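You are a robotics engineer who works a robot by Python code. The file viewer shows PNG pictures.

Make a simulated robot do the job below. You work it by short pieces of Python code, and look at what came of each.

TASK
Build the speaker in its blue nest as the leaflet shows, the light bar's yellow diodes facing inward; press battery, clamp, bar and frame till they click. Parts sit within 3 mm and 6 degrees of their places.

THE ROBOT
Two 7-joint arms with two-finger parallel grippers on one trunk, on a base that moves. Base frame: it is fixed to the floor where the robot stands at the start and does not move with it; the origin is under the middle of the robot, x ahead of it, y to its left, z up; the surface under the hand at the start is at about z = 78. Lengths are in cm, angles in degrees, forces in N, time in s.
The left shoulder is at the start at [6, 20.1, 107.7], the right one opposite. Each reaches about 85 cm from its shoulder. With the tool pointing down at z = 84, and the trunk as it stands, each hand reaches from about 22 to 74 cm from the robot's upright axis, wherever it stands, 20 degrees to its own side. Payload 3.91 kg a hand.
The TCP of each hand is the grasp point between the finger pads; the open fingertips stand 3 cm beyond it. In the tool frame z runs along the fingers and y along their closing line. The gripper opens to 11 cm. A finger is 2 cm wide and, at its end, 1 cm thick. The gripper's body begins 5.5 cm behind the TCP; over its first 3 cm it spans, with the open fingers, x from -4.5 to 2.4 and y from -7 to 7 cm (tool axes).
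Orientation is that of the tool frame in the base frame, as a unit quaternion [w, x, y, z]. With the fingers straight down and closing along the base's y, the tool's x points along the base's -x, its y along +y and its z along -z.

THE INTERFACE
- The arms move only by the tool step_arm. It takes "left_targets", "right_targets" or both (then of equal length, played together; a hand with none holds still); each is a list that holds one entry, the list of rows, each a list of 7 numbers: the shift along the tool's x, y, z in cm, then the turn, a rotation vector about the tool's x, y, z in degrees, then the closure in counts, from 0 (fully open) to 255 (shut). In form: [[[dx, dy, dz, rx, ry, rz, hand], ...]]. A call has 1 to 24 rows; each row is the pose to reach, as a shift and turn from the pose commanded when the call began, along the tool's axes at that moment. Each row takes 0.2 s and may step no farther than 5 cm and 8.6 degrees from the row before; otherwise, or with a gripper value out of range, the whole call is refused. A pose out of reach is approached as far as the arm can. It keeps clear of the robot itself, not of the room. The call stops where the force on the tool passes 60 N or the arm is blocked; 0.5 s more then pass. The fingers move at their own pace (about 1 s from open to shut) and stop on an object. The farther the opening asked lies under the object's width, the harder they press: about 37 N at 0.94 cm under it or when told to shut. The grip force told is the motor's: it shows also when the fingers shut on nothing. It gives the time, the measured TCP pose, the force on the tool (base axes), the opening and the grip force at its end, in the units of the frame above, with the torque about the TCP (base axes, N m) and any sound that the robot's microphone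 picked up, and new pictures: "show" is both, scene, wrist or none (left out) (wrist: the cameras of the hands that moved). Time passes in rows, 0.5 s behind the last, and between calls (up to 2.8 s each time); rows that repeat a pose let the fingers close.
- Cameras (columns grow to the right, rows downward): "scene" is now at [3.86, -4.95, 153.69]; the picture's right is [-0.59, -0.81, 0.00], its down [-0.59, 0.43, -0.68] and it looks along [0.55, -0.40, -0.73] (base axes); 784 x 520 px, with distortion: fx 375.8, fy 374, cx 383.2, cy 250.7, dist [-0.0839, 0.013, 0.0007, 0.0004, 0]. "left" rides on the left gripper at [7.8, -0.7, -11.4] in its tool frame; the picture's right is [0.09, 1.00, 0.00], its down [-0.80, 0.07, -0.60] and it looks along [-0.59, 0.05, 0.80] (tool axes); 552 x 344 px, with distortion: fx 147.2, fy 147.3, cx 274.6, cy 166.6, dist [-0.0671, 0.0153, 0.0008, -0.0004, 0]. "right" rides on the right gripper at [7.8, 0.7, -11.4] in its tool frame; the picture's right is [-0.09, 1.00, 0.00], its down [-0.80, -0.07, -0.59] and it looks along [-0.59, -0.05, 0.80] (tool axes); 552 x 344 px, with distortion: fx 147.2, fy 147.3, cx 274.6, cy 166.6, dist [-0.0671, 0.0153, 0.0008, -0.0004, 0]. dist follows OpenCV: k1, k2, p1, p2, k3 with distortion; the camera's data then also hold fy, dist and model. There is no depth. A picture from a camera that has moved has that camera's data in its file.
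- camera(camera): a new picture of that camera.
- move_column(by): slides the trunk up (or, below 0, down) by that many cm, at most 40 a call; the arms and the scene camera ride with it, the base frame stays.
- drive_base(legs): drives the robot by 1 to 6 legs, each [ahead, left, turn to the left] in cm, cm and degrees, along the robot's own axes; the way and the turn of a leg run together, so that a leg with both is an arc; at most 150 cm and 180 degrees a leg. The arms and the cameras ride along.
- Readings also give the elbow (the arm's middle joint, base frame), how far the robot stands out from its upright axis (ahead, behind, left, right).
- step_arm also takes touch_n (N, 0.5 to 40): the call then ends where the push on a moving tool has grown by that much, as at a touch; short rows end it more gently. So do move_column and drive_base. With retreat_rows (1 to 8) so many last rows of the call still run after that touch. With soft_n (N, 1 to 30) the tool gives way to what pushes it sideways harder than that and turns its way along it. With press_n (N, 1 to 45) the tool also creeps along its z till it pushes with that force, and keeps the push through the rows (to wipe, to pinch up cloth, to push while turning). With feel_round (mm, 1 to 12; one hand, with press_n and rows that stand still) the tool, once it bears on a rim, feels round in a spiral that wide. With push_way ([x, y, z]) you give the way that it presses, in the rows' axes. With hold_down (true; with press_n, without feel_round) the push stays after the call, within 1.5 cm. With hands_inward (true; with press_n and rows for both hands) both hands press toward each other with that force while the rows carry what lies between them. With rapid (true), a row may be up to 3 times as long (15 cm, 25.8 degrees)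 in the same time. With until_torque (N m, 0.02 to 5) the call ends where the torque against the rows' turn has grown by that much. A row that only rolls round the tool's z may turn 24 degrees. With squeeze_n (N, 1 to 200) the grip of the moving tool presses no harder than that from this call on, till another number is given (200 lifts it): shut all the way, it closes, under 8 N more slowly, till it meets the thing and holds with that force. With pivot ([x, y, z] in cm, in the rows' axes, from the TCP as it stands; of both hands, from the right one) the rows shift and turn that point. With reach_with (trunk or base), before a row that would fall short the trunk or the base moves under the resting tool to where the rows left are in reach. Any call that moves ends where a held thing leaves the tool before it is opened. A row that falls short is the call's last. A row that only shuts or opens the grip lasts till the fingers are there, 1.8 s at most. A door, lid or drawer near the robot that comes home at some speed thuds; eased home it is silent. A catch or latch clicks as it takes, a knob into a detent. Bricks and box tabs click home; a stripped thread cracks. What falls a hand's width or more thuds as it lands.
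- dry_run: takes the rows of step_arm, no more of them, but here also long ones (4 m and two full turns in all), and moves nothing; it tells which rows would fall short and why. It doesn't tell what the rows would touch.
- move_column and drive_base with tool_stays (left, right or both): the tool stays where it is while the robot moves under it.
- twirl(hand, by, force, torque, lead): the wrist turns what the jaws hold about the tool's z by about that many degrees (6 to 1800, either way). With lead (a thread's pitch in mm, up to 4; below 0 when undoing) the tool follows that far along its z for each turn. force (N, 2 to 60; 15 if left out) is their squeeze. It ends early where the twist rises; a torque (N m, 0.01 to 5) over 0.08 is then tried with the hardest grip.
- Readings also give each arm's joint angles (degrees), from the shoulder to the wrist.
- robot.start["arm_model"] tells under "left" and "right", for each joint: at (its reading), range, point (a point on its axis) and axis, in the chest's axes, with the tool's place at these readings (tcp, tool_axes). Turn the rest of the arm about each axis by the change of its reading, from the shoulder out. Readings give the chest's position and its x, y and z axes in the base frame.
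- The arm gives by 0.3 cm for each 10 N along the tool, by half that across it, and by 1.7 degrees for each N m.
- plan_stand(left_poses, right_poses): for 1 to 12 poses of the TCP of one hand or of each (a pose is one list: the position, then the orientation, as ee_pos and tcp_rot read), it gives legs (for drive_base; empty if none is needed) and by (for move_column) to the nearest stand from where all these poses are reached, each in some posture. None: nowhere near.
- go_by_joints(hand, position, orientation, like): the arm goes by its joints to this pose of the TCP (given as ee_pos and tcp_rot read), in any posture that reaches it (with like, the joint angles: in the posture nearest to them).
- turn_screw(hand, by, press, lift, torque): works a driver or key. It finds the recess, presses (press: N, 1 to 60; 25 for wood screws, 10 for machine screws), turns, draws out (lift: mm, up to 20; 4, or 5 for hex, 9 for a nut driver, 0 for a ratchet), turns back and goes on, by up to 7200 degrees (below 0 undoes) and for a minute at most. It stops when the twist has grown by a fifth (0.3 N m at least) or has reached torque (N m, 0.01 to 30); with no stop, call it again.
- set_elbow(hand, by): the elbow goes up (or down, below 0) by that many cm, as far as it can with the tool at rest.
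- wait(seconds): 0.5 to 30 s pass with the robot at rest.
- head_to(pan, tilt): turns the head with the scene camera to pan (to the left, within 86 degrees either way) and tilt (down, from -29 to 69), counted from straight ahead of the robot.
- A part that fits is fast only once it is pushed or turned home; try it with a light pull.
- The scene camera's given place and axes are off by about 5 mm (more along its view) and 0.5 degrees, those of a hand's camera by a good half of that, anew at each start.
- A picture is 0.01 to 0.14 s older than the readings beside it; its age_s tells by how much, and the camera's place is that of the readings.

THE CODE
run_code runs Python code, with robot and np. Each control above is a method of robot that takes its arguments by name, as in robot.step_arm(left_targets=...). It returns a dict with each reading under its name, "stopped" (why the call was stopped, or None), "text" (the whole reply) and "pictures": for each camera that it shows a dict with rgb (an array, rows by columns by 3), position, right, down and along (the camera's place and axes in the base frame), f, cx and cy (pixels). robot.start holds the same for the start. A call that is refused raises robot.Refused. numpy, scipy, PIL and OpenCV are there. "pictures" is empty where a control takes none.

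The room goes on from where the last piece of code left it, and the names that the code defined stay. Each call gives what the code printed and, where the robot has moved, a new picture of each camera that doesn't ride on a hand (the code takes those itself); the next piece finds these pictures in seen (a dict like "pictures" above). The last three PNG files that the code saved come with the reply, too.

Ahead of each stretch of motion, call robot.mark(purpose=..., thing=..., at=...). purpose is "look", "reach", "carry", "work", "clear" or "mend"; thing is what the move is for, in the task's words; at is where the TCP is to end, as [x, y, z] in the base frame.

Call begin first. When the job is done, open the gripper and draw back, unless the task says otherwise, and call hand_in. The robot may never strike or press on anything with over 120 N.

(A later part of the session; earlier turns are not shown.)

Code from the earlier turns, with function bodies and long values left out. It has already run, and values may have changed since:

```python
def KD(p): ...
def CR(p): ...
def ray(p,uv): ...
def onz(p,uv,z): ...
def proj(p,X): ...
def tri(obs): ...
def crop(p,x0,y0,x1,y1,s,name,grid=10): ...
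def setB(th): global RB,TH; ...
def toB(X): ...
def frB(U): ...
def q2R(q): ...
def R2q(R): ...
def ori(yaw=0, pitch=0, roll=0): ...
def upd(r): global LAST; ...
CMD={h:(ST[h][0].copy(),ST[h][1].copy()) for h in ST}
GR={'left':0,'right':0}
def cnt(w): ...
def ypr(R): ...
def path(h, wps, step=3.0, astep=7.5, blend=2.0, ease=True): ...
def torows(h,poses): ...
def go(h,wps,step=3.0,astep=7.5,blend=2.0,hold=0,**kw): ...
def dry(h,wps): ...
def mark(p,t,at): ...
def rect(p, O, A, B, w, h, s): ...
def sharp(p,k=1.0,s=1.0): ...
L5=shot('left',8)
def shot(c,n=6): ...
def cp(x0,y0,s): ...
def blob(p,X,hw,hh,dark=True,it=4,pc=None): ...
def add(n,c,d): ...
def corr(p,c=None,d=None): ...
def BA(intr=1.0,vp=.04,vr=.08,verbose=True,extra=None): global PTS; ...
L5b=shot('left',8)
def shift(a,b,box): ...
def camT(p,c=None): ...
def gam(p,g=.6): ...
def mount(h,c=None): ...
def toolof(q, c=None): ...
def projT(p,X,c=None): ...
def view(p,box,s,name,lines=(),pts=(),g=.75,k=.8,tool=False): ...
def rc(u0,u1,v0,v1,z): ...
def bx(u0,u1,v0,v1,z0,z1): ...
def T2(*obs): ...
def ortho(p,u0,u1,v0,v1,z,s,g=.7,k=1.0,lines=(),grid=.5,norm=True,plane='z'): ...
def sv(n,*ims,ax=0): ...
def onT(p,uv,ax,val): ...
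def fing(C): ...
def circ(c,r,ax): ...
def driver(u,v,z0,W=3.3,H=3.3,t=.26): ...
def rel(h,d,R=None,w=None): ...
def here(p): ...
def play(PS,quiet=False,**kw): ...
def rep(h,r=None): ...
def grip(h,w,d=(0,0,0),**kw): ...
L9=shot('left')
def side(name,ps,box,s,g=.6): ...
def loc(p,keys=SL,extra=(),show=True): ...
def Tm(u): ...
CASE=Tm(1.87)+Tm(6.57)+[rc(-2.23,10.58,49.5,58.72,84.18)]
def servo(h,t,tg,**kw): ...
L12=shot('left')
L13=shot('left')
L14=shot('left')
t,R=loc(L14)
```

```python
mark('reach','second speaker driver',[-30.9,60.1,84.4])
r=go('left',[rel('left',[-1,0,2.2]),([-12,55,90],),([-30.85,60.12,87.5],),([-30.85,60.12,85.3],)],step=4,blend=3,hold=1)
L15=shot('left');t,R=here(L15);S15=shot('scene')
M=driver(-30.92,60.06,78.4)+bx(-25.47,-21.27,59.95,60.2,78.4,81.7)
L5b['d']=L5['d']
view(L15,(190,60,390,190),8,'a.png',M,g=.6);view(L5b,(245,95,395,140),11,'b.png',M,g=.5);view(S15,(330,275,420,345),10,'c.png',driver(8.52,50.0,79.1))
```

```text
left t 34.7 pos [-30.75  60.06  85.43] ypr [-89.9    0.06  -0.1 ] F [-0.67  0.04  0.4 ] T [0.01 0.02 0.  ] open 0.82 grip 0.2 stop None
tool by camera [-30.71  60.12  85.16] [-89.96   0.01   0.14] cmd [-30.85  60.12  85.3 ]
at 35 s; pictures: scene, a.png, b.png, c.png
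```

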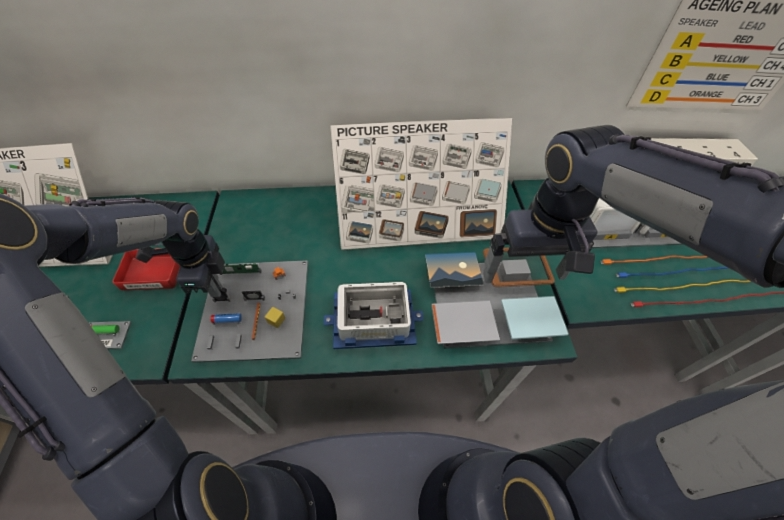

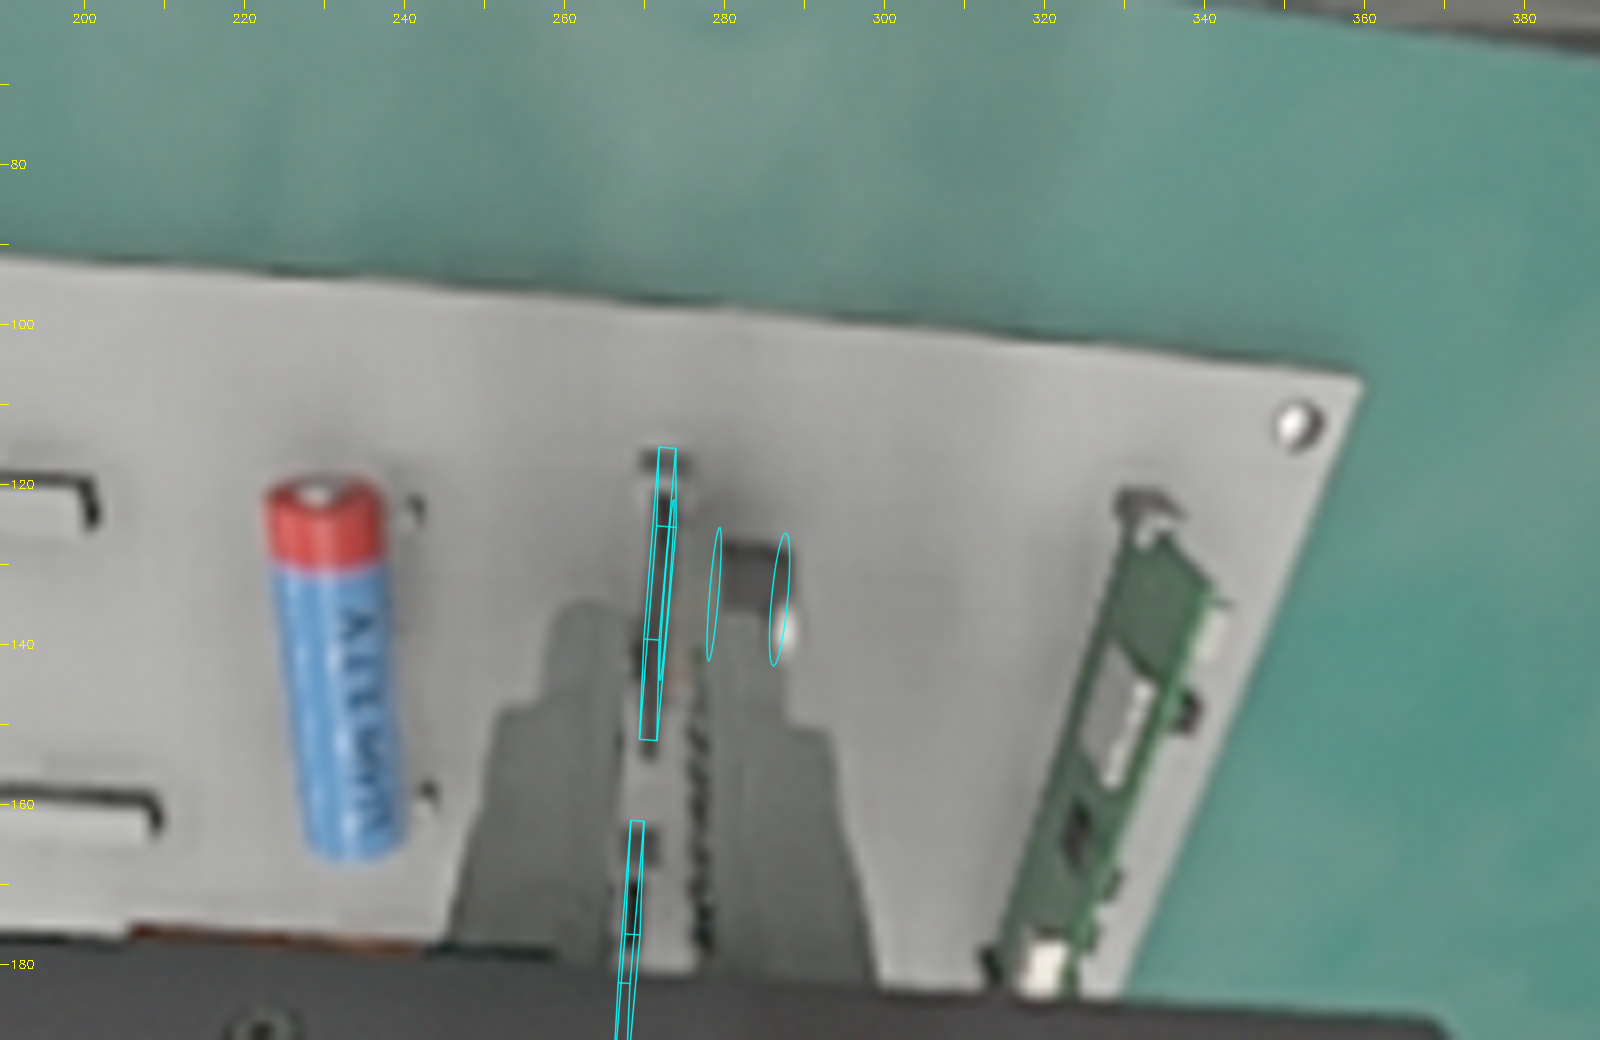

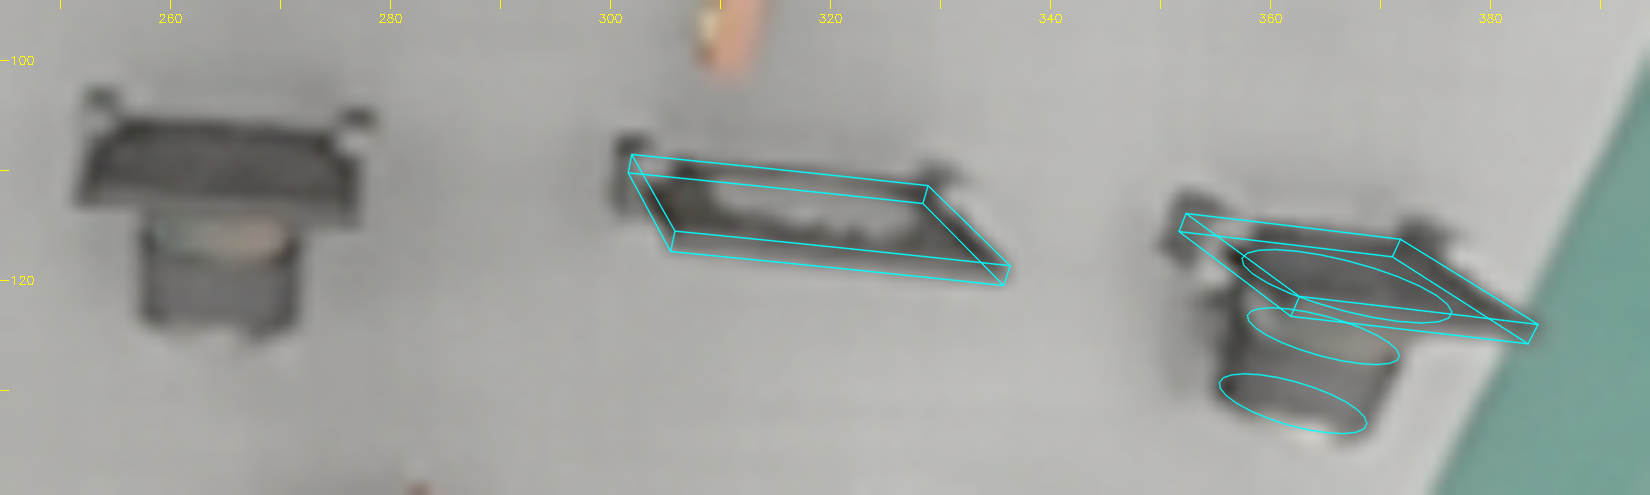

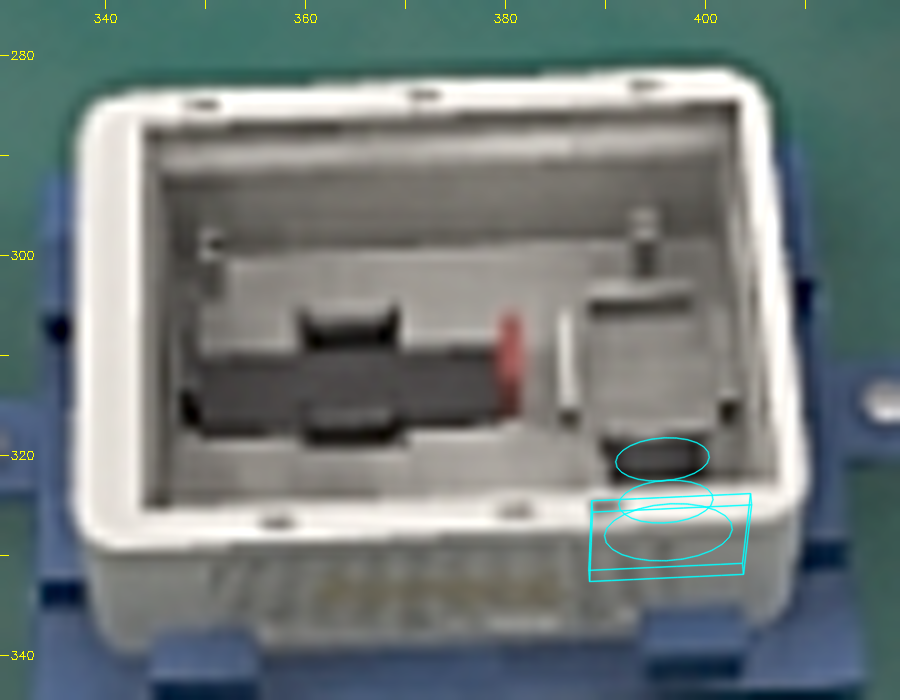

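```python
r=go('left',[rel('left',[0,-.06,-.93])],step=.16,touch_n=2.5)
r=grip('left',0,squeeze_n=22)
L16=shot('left');t,R=here(L16)
side('a.png',[L9,L16],(245,105,305,180),12);print(shift(L9,L16,(277,126,293,148)))
```

```text
left t 36.4 pos [-30.78  59.95  84.43] ypr [-89.9    0.06  -0.1 ] F [ 0.33 -0.51  1.3 ] T [ 0.02 -0.01  0.01] open 0.82 grip 0.0 stop None
left t 37.5 pos [-30.76  59.99  84.56] ypr [-89.9    0.29  -0.22] F [ 0.97 -1.    5.8 ] T [-0.04 -0.03  0.  ] open 0.22 grip 36.5 stop None
   >> left_mean force: [0.32, -0.53, 3.13]
   >> right_mean force: [-0.13, 0.02, 0.16]
tool by camera [-30.86  60.06  84.42] [-89.89   0.09  -0.12] cmd [-30.85  60.06  84.37]
[-0.1   1.19]
at 37 s; pictures: scene, a.png
```

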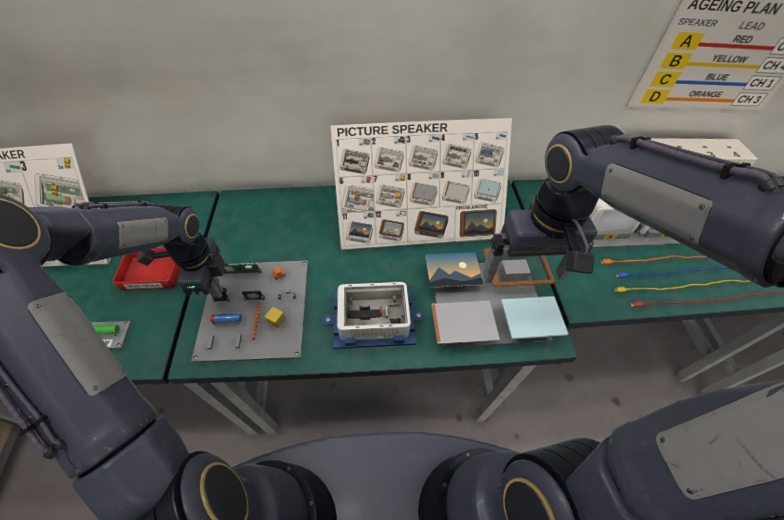

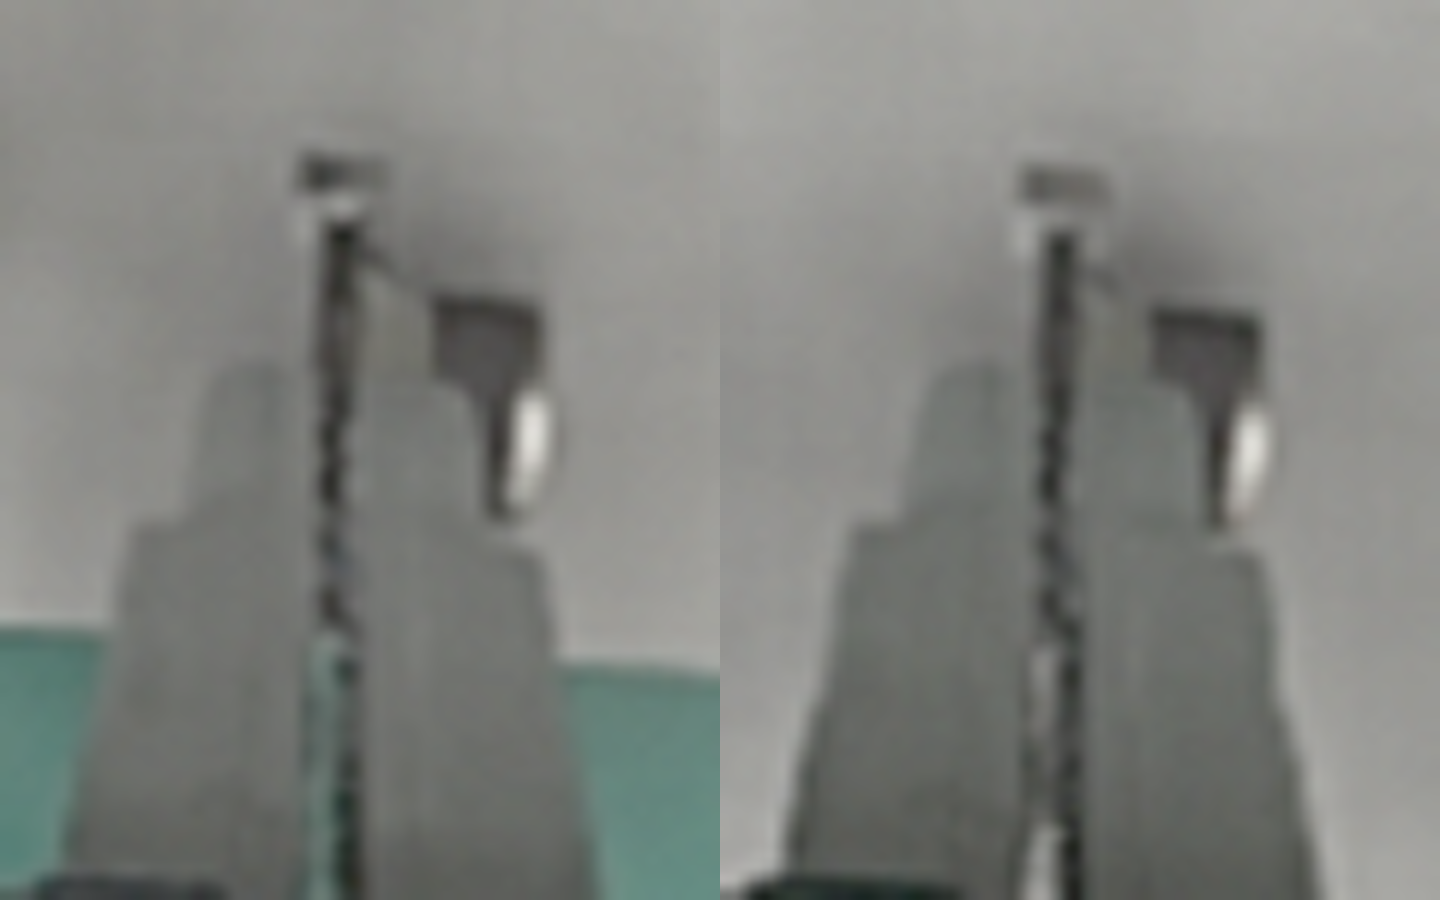

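```python
def chain(h,*segs):
    sav=CMD[h],GR[h];ps=[]
    for wps,kw in segs:
        wps=[(CMD[h][0]+np.array(w[1],float),)+tuple(w[2:]) if isinstance(w[0],str) else w for w in wps]
        ps+=path(h,wps,**kw);CMD[h]=(ps[-1][0],ps[-1][1]);GR[h]=ps[-1][2]
    CMD[h],GR[h]=sav
    return ps
mark('carry','second speaker driver',[-.15,50,87.2])
ps=chain('left',([('r',[0,0,1.9])],dict(step=.65,ease=False)),([([-30.6,60.0,90.5],),([-12,54,92.2],),([-.2,50.3,92.2],),([-.2,50.25,89.6],)],dict(step=2.6,blend=2.5)))
r=play({'left':ps+[ps[-1]]})
L17=shot('left',8);t,R=loc(L17,['f2','b1','b2'])
view(L17,(220,60,400,185),8,'a.png',CASE,pts=list(PTS.values()),g=.6)
view(L17,(255,108,300,165),18,'b.png',bx(-1.65,1.65,-.12,.12,2.75,6.05)+[circ([0,.95,4.4],1,1),circ([0,1.95,4.4],1,1)],tool=True,g=.6)
```

```text
left t 41.6 pos [-0.01 50.43 89.53] ypr [-89.96   0.25   0.03] F [-0.12 -0.49  0.2 ] T [ 0.03 -0.01  0.05] open 0.2 grip 22.9 stop None
loc ['b1', 'b2'] res 0.07 d [ 0.06 -0.    0.06  0.    0.02 -0.01]
tool by camera [-0.03 50.39 89.37] [-89.76   0.06   0.06] cmd [-0.2  50.25 89.6 ]
at 42 s; pictures: scene, a.png, b.png
```

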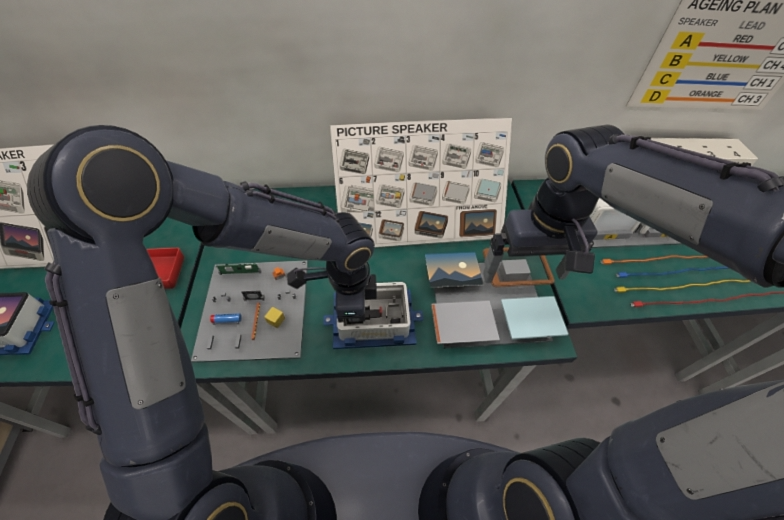

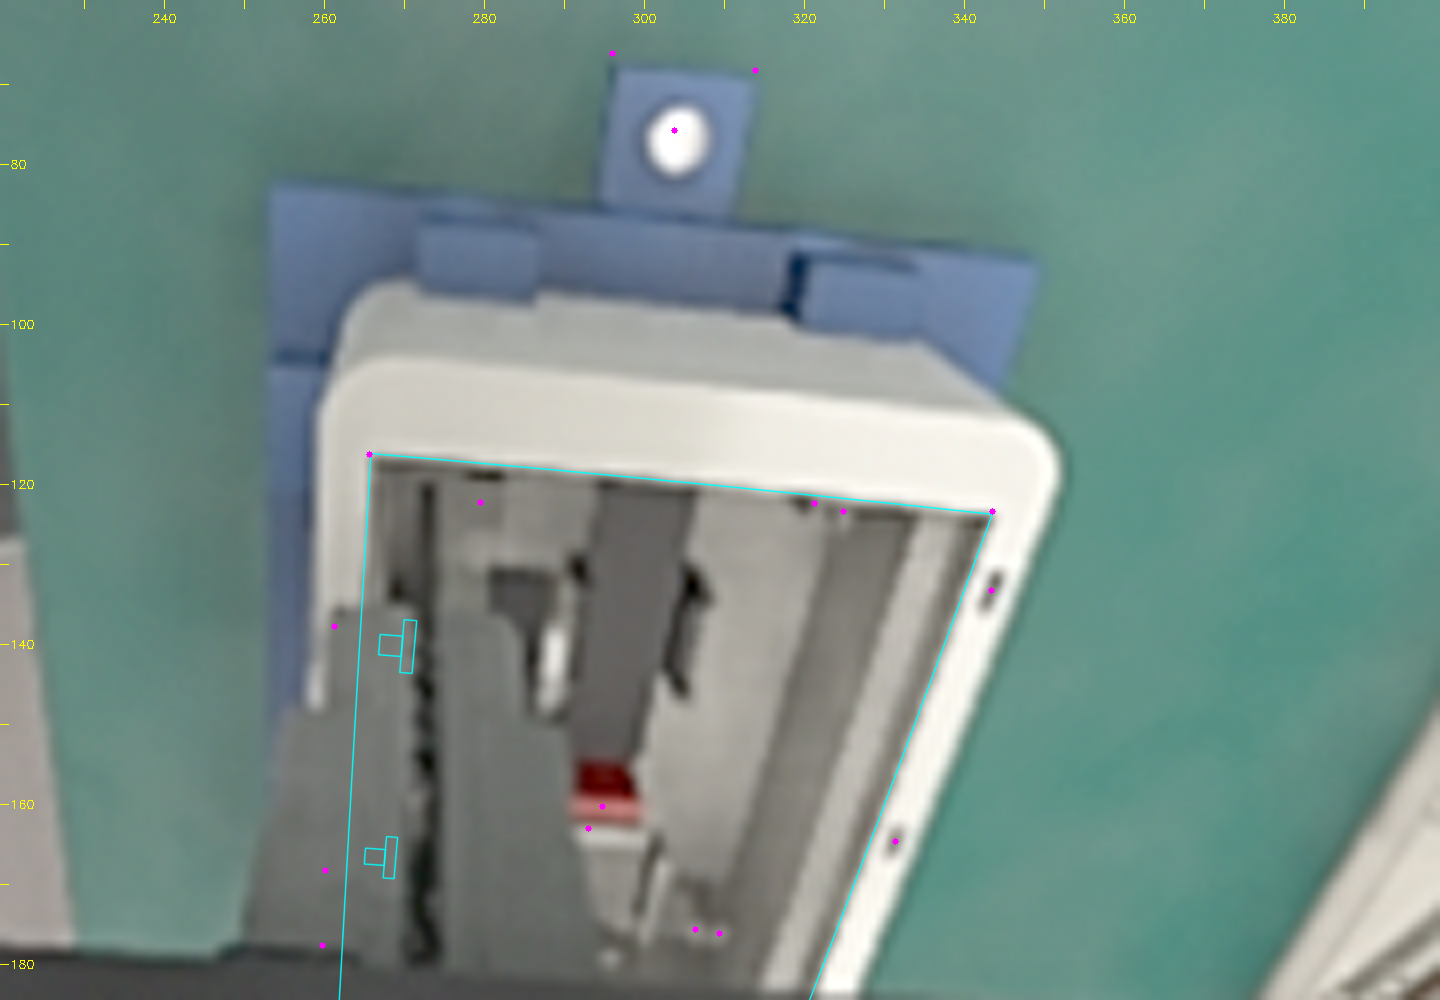

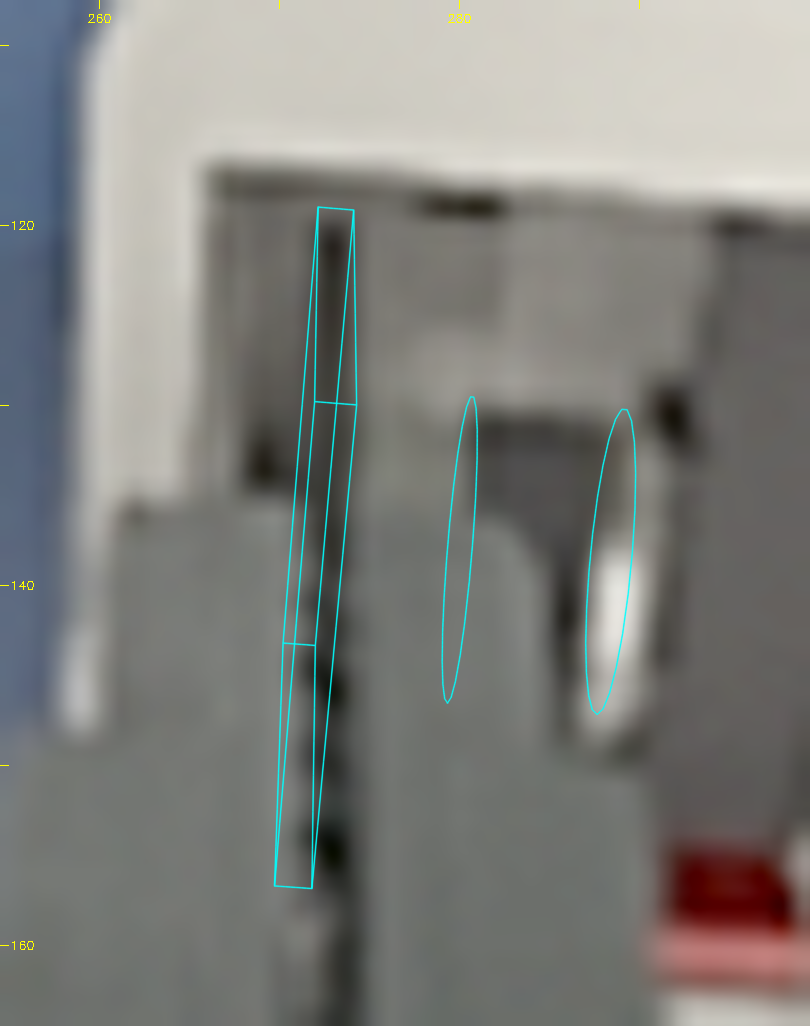

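```python
c=cp(220,60,8)
t,R=loc(L17,['b1','b2'],[(PTS['iFL'],c(370,456)),(PTS['iBL'],c(994,514)),(PTS['red'],c(606,809))])
r=servo('left',t,[-.14,49.99,88.3],step=.45)
L18=shot('left');t,R=loc(L18,['b1','b2'])
view(L18,(245,60,365,185),10,'a.png',CASE,pts=list(PTS.values()),g=.6)
```

```text
loc ['b1', 'b2', 'x', 'x', 'x'] res 0.31 d [ 0.06 -0.02  0.05  0.02 -0.02  0.03]
tool by camera [-0.05 50.38 89.36] [-89.82   0.04   0.06] cmd [-0.2  50.25 89.6 ]
left t 42.8 pos [-0.24 49.83 88.58] ypr [-89.9    0.22  -0.13] F [-0.16  0.37 -0.1 ] T [ 0.07 -0.    0.03] open 0.2 grip 22.7 stop None
loc ['b1', 'b2'] res 0.01 d [ 0.06  0.07 -0.03 -0.01  0.02  0.01]
tool by camera [-0.27 49.86 88.57] [-89.91   0.02  -0.02] cmd [-0.29 49.86 88.54]
at 43 s; pictures: scene, a.png
```

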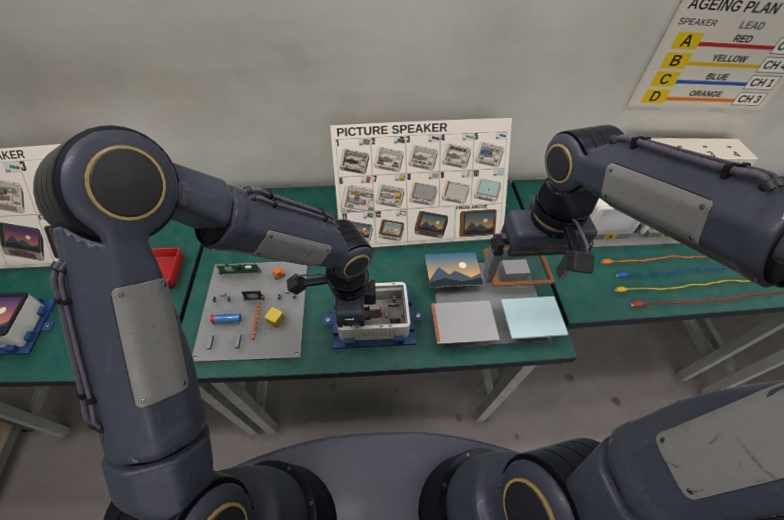

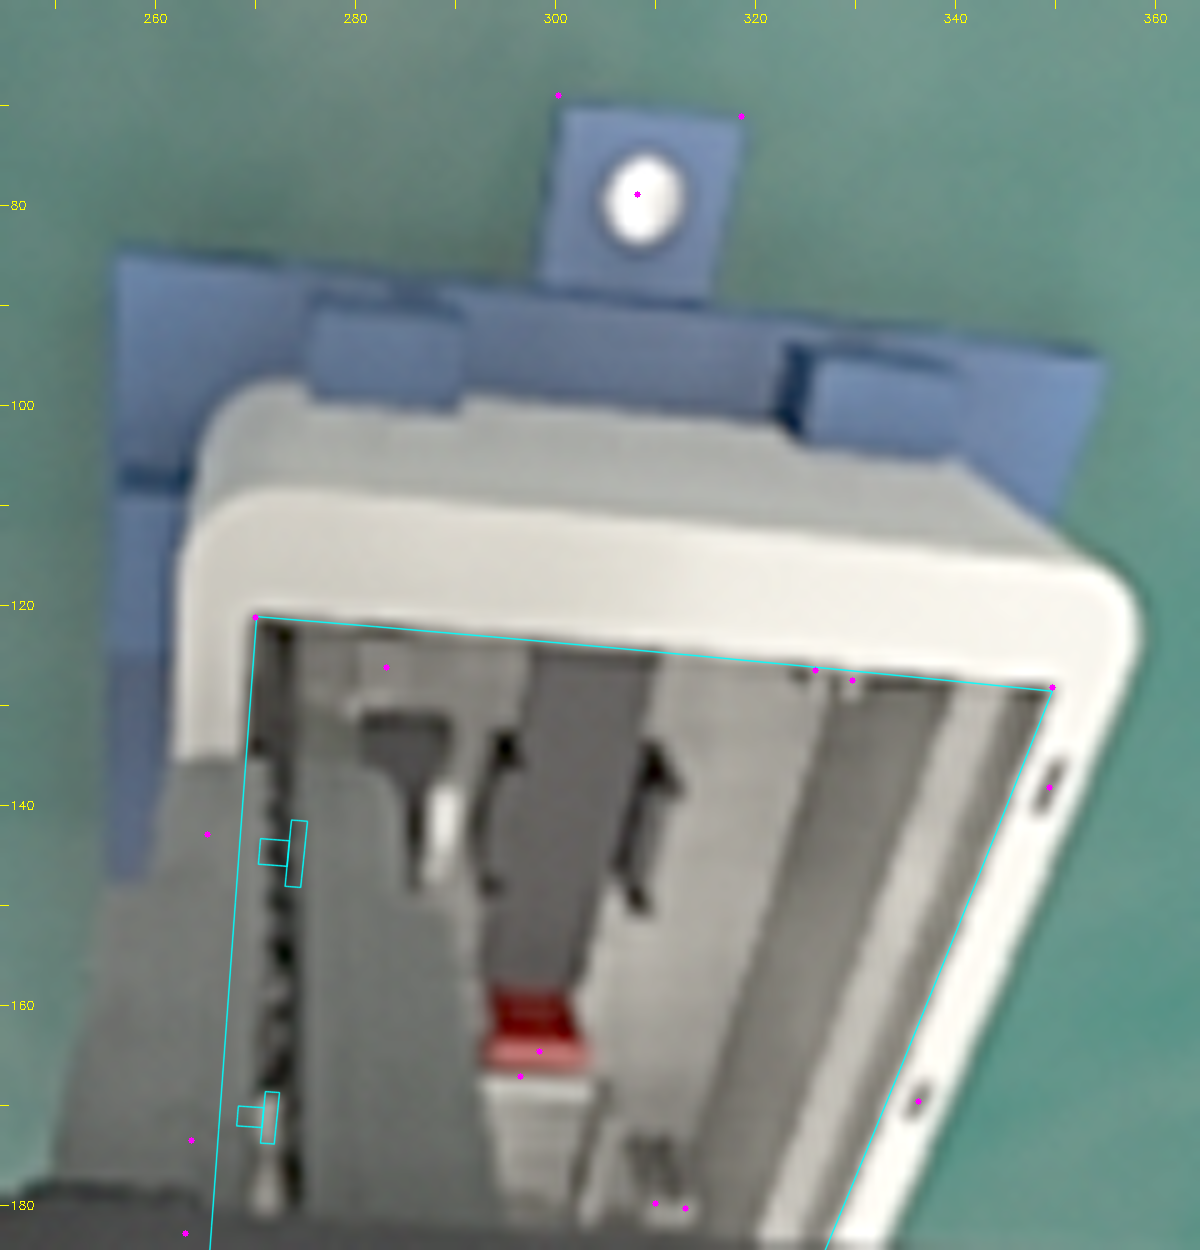

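```python
r=go('left',[([-.17,49.98,88.35],),([-.17,49.98,87.27],)],step=.12,blend=.1,touch_n=2)
L19=shot('left');t,R=loc(L19,['b1','b2'])
view(L19,(245,90,365,185),10,'a.png',CASE,pts=list(PTS.values()),g=.6);print(shift(L18,L19,(279,128,290,146)))
```

```text
left t 45.6 pos [-0.02 50.03 87.26] ypr [-89.9    0.16  -0.03] F [ 0.01  0.22 -0.1 ] T [ 0.03 -0.01  0.02] open 0.2 grip 22.8 stop None
loc ['b1'] res 0.01 d [-0.07 -0.06  0.03  0.01 -0.02 -0.01]
tool by camera [-0.12 50.   87.21] [-89.85   0.03   0.04] cmd [-0.17 49.98 87.27]
Traceback (most recent call last):
  File "code34", line 4, in <module>
    view(L19,(245,90,365,185),10,'a.png',CASE,pts=list(PTS.values()),g=.6);print(shift(L18,L19,(279,128,290,146)))
    ~~~~^^^^^^^^^^^^^^^^^^^^^^^^^^^^^^^^^^^^^^^^^^^^^^^^^^^^^^^^^^^^^^^^^^
  File "code14", line 26, in view
    uv=(P_(np.array([X]))[0]-[x0,y0]+.5)*s-.5;cv2.circle(a,tuple(int(round(v)) for v in uv),3,(255,0,255),-1)
                                              ~~~~~~~~~~^^^^^^^^^^^^^^^^^^^^^^^^^^^^^^^^^^^^^^^^^^^^^^^^^^^^^
cv2.error: OpenCV(4.12.0) :-1: error: (-5:Bad argument) in function 'circle'
> Overload resolution failed:
>  - Can't parse 'center'. Sequence item with index 0 has a wrong type
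>  - Can't parse 'center'. Sequence item with index 0 has a wrong type
at 46 s; pictures: scene, a.png
```

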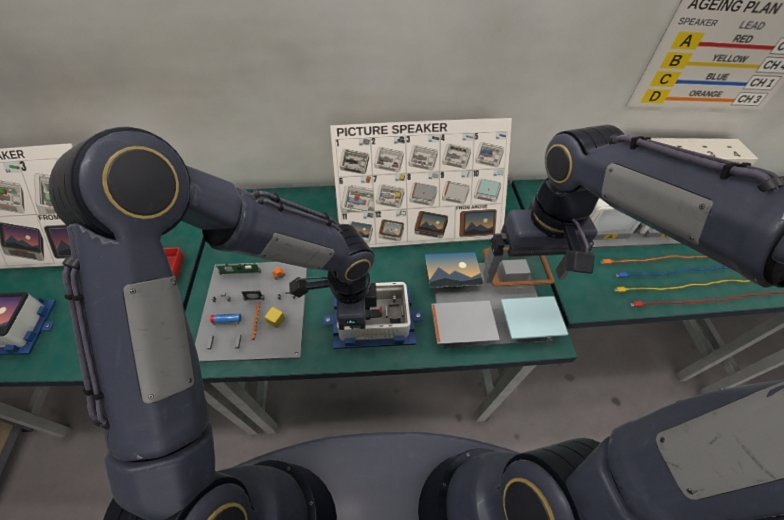

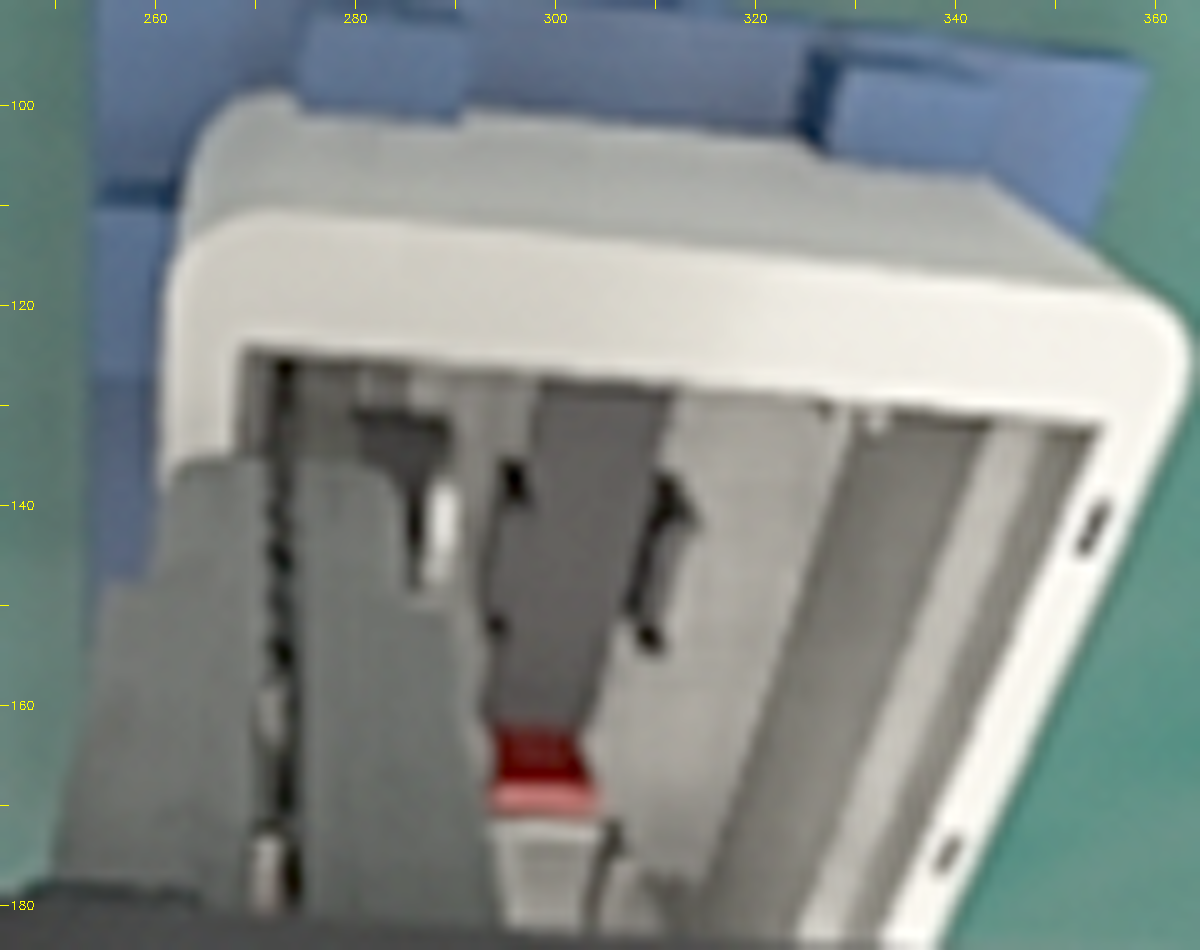

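```python
_view=view
def view(p,box,s,name,lines=(),pts=(),**k):
    if len(pts) and not k.get('tool'):
        uv=proj(corr(p),frB(np.array(pts)));pts=[X for X,a in zip(pts,uv) if np.abs(a).max()<1000]
    _view(p,box,s,name,lines,pts,**k)
mark('clear','second speaker driver',[-.17,50,87.3])
r=play({'left':[(CMD['left'][0],CMD['left'][1],cnt(1.2))]*2})
L20=shot('left');t,R=loc(L20,['b1','b2'])
view(L20,(250,100,320,175),12,'a.png',driver(-.07,49.98,79.1),g=.6)
mark('reach','radiator',[-23.35,60.08,84.3])
r=go('left',[rel('left',[-1,0,2.2]),([-12,55,89.5],),([-23.35,60.08,87.5],),([-23.35,60.08,85.3],)],step=3.5,blend=3,hold=1)
L21=shot('left');t,R=here(L21);S21=shot('scene')
view(L21,(190,20,390,190),7,'b.png',bx(-25.47,-21.27,59.95,60.2,78.4,81.7),g=.6)
view(S21,(330,275,420,345),10,'c.png',driver(8.52,50.0,79.1)+driver(-.07,49.98,79.1))
```

```text
left t 46.6 pos [-0.04 50.01 87.25] ypr [-89.9    0.25   0.03] F [ 0.24  0.97 -0.3 ] T [-0.01  0.01  0.01] open 1.2 grip 0.1 stop None
   >> left_mean force: [0.02, 0.15, 0.01]
   >> right_mean force: [0.2, -0.28, 0.2]
loc ['b1'] res 0.01 d [-0.04 -0.06  0.01  0.01 -0.01 -0.01]
tool by camera [-0.15 50.02 87.22] [-89.85   0.01   0.08] cmd [-0.17 49.98 87.27]
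left t 49.1 pos [-23.34  59.83  85.13] ypr [-89.9    0.25   0.03] F [1.   0.21 0.3 ] T [ 0.   -0.01  0.03] open 1.2 grip 0.0 stop None
tool by camera [-23.44  59.83  85.16] [-89.86   0.08   0.15] cmd [-23.35  60.08  85.3 ]
at 49 s; pictures: scene, a.png, b.png, c.png
```

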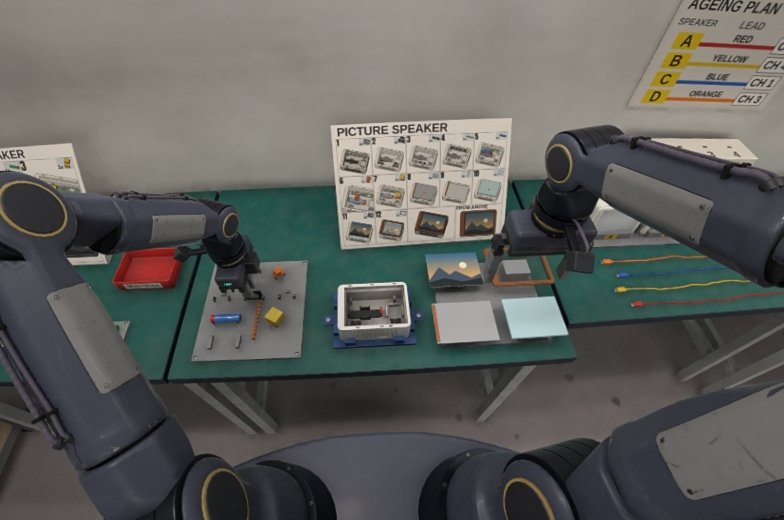

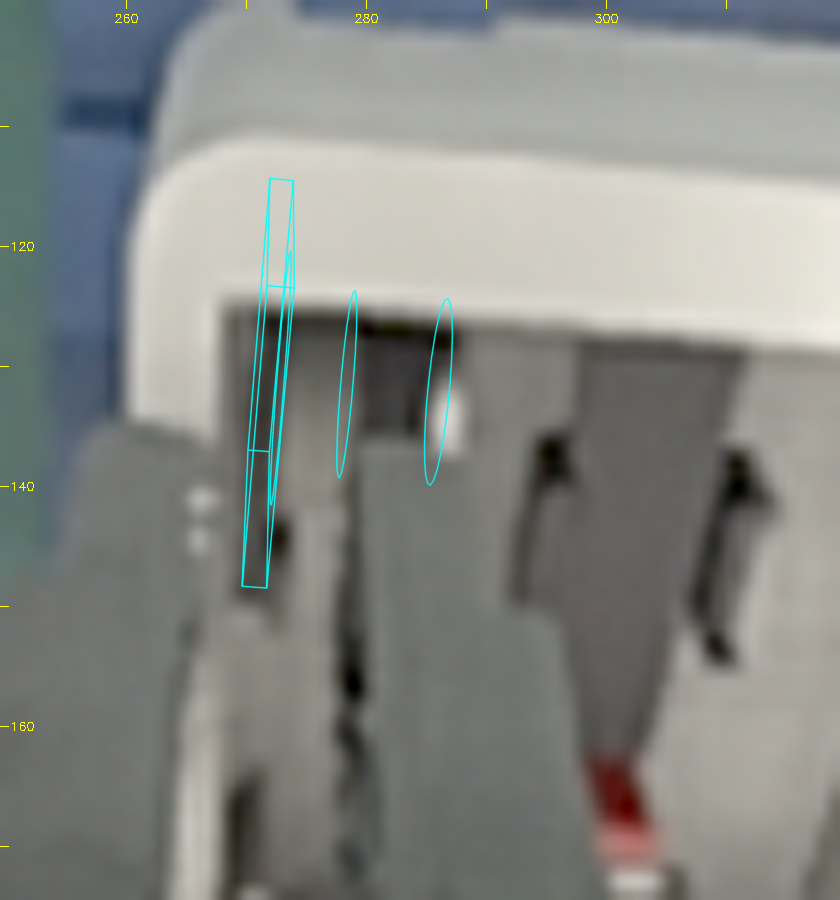

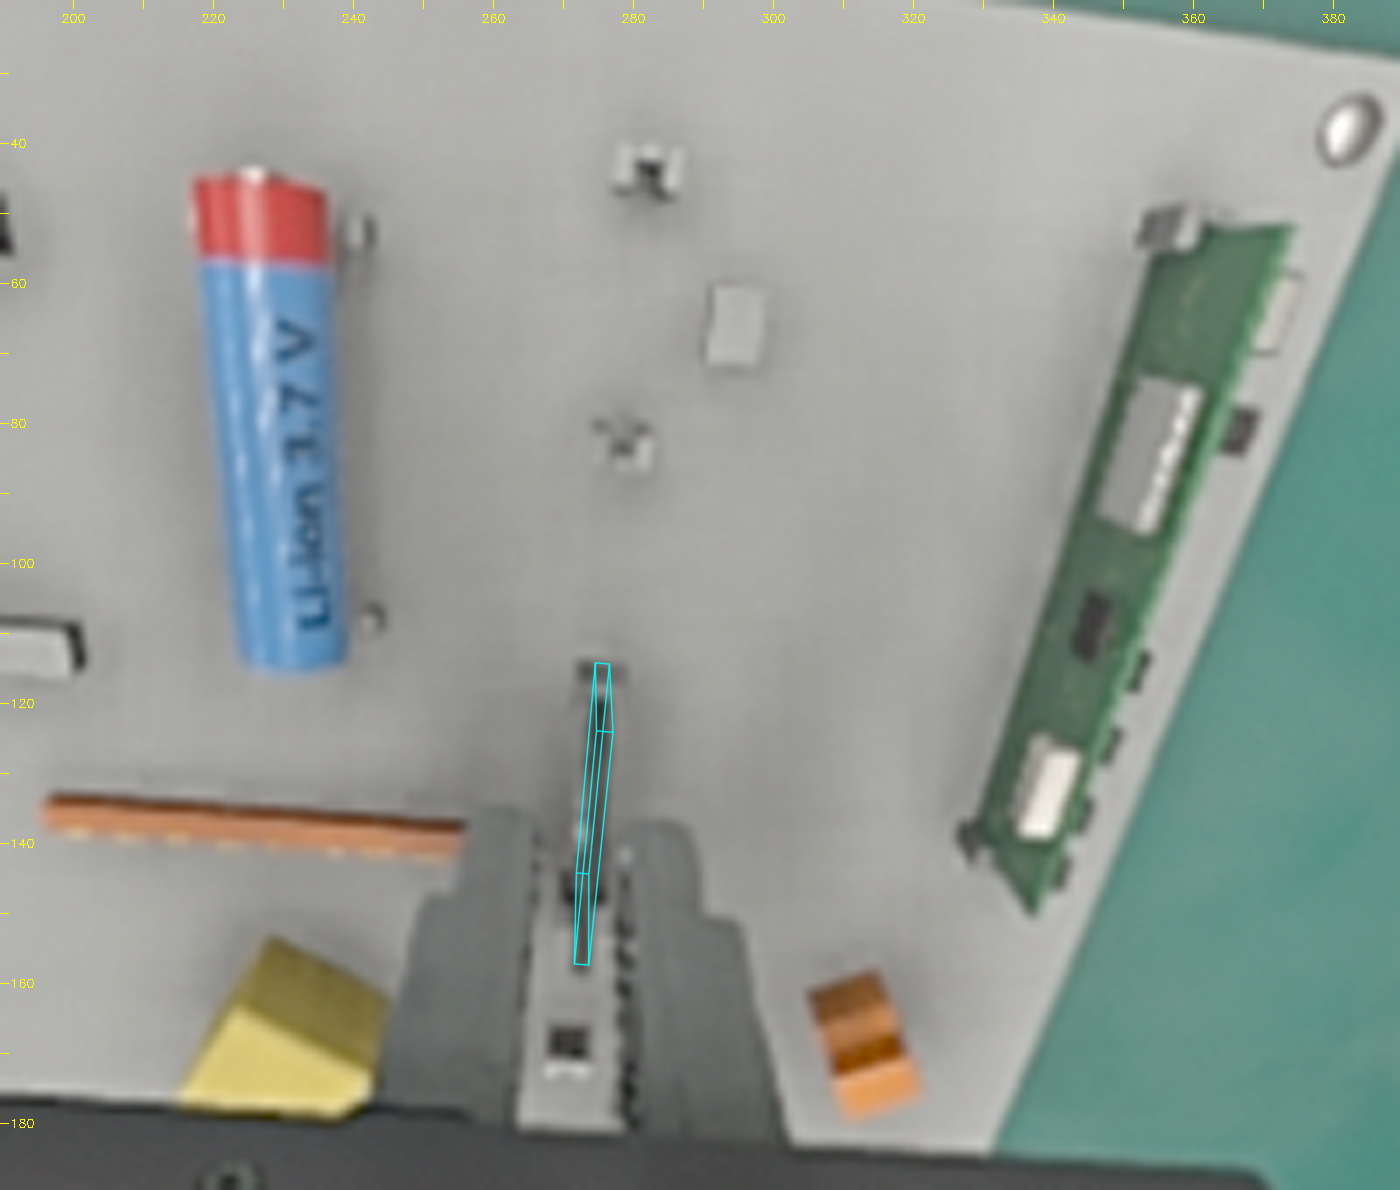

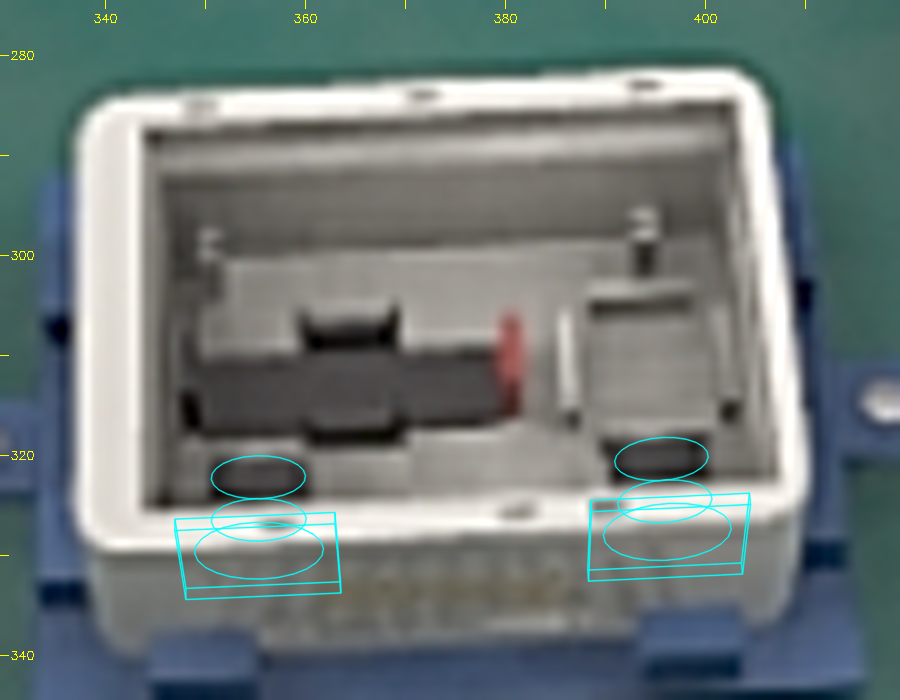

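```python
r=go('left',[([-23.35,60.08,84.25],)],step=.25,touch_n=3)
r=grip('left',0,squeeze_n=22)
L22=shot('left');tg_,R=here(L22)
view(L22,(245,100,305,175),12,'a.png',bx(-25.47,-21.27,59.95,60.2,78.4,81.7),g=.6)
if r['left_opening']>.1:
    mark('carry','radiator',[4.22,50,87.25])
    ps=chain('left',([('r',[0,0,1.9])],dict(step=.65,ease=False)),([([-23.1,60.0,90.5],),([-10,54.5,92],),([4.2,50.25,92],),([4.2,50.2,89.3],)],dict(step=2.8,blend=2.5)),([([4.2,50.0,88.3],)],dict(step=.3)))
    r=play({'left':ps})
    L23=shot('left',8);t,R=loc(L23,['f1','b1','b2','b3'])
    view(L23,(230,50,380,185),8,'b.png',CASE,pts=list(PTS.values()),g=.6)
    view(L23,(255,108,300,170),18,'c.png',bx(-2.1,2.1,-.12,.12,2.55,5.85),tool=True,g=.6)
```

```text
left t 50.8 pos [-23.38  59.99  84.15] ypr [-89.9    0.25   0.03] F [ 0.53 -0.21  0.  ] T [ 0.02 -0.    0.  ] open 1.2 grip 0.1 stop None
left t 52.4 pos [-23.35  60.05  84.19] ypr [-89.9    0.13   0.22] F [-1.86  0.29 -0.3 ] T [0.02 0.1  0.02] open 0.21 grip 22.0 stop None
   >> left_mean force: [0.22, 0.5, 0.19]
   >> right_mean force: [-0.25, 0.0, 0.04]
tool by camera [-23.41  60.01  84.12] [-89.9   -0.1    0.15] cmd [-23.35  60.08  84.25]
left t 57.9 pos [ 4.32 50.1  88.32] ypr [-89.9    0.13   0.22] F [-0.37 -0.16  0.5 ] T [-0.01 -0.03 -0.01] open 0.21 grip 22.8 stop None
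loc ['f1', 'b1', 'b2'] res 0.08 d [-0.04  0.08 -0.05 -0.01 -0.02  0.04]
tool by camera [ 4.3  50.07 88.16] [-89.97  -0.06   0.21] cmd [ 4.2 50.  88.3]
at 58 s; pictures: scene, a.png, b.png, c.png
```

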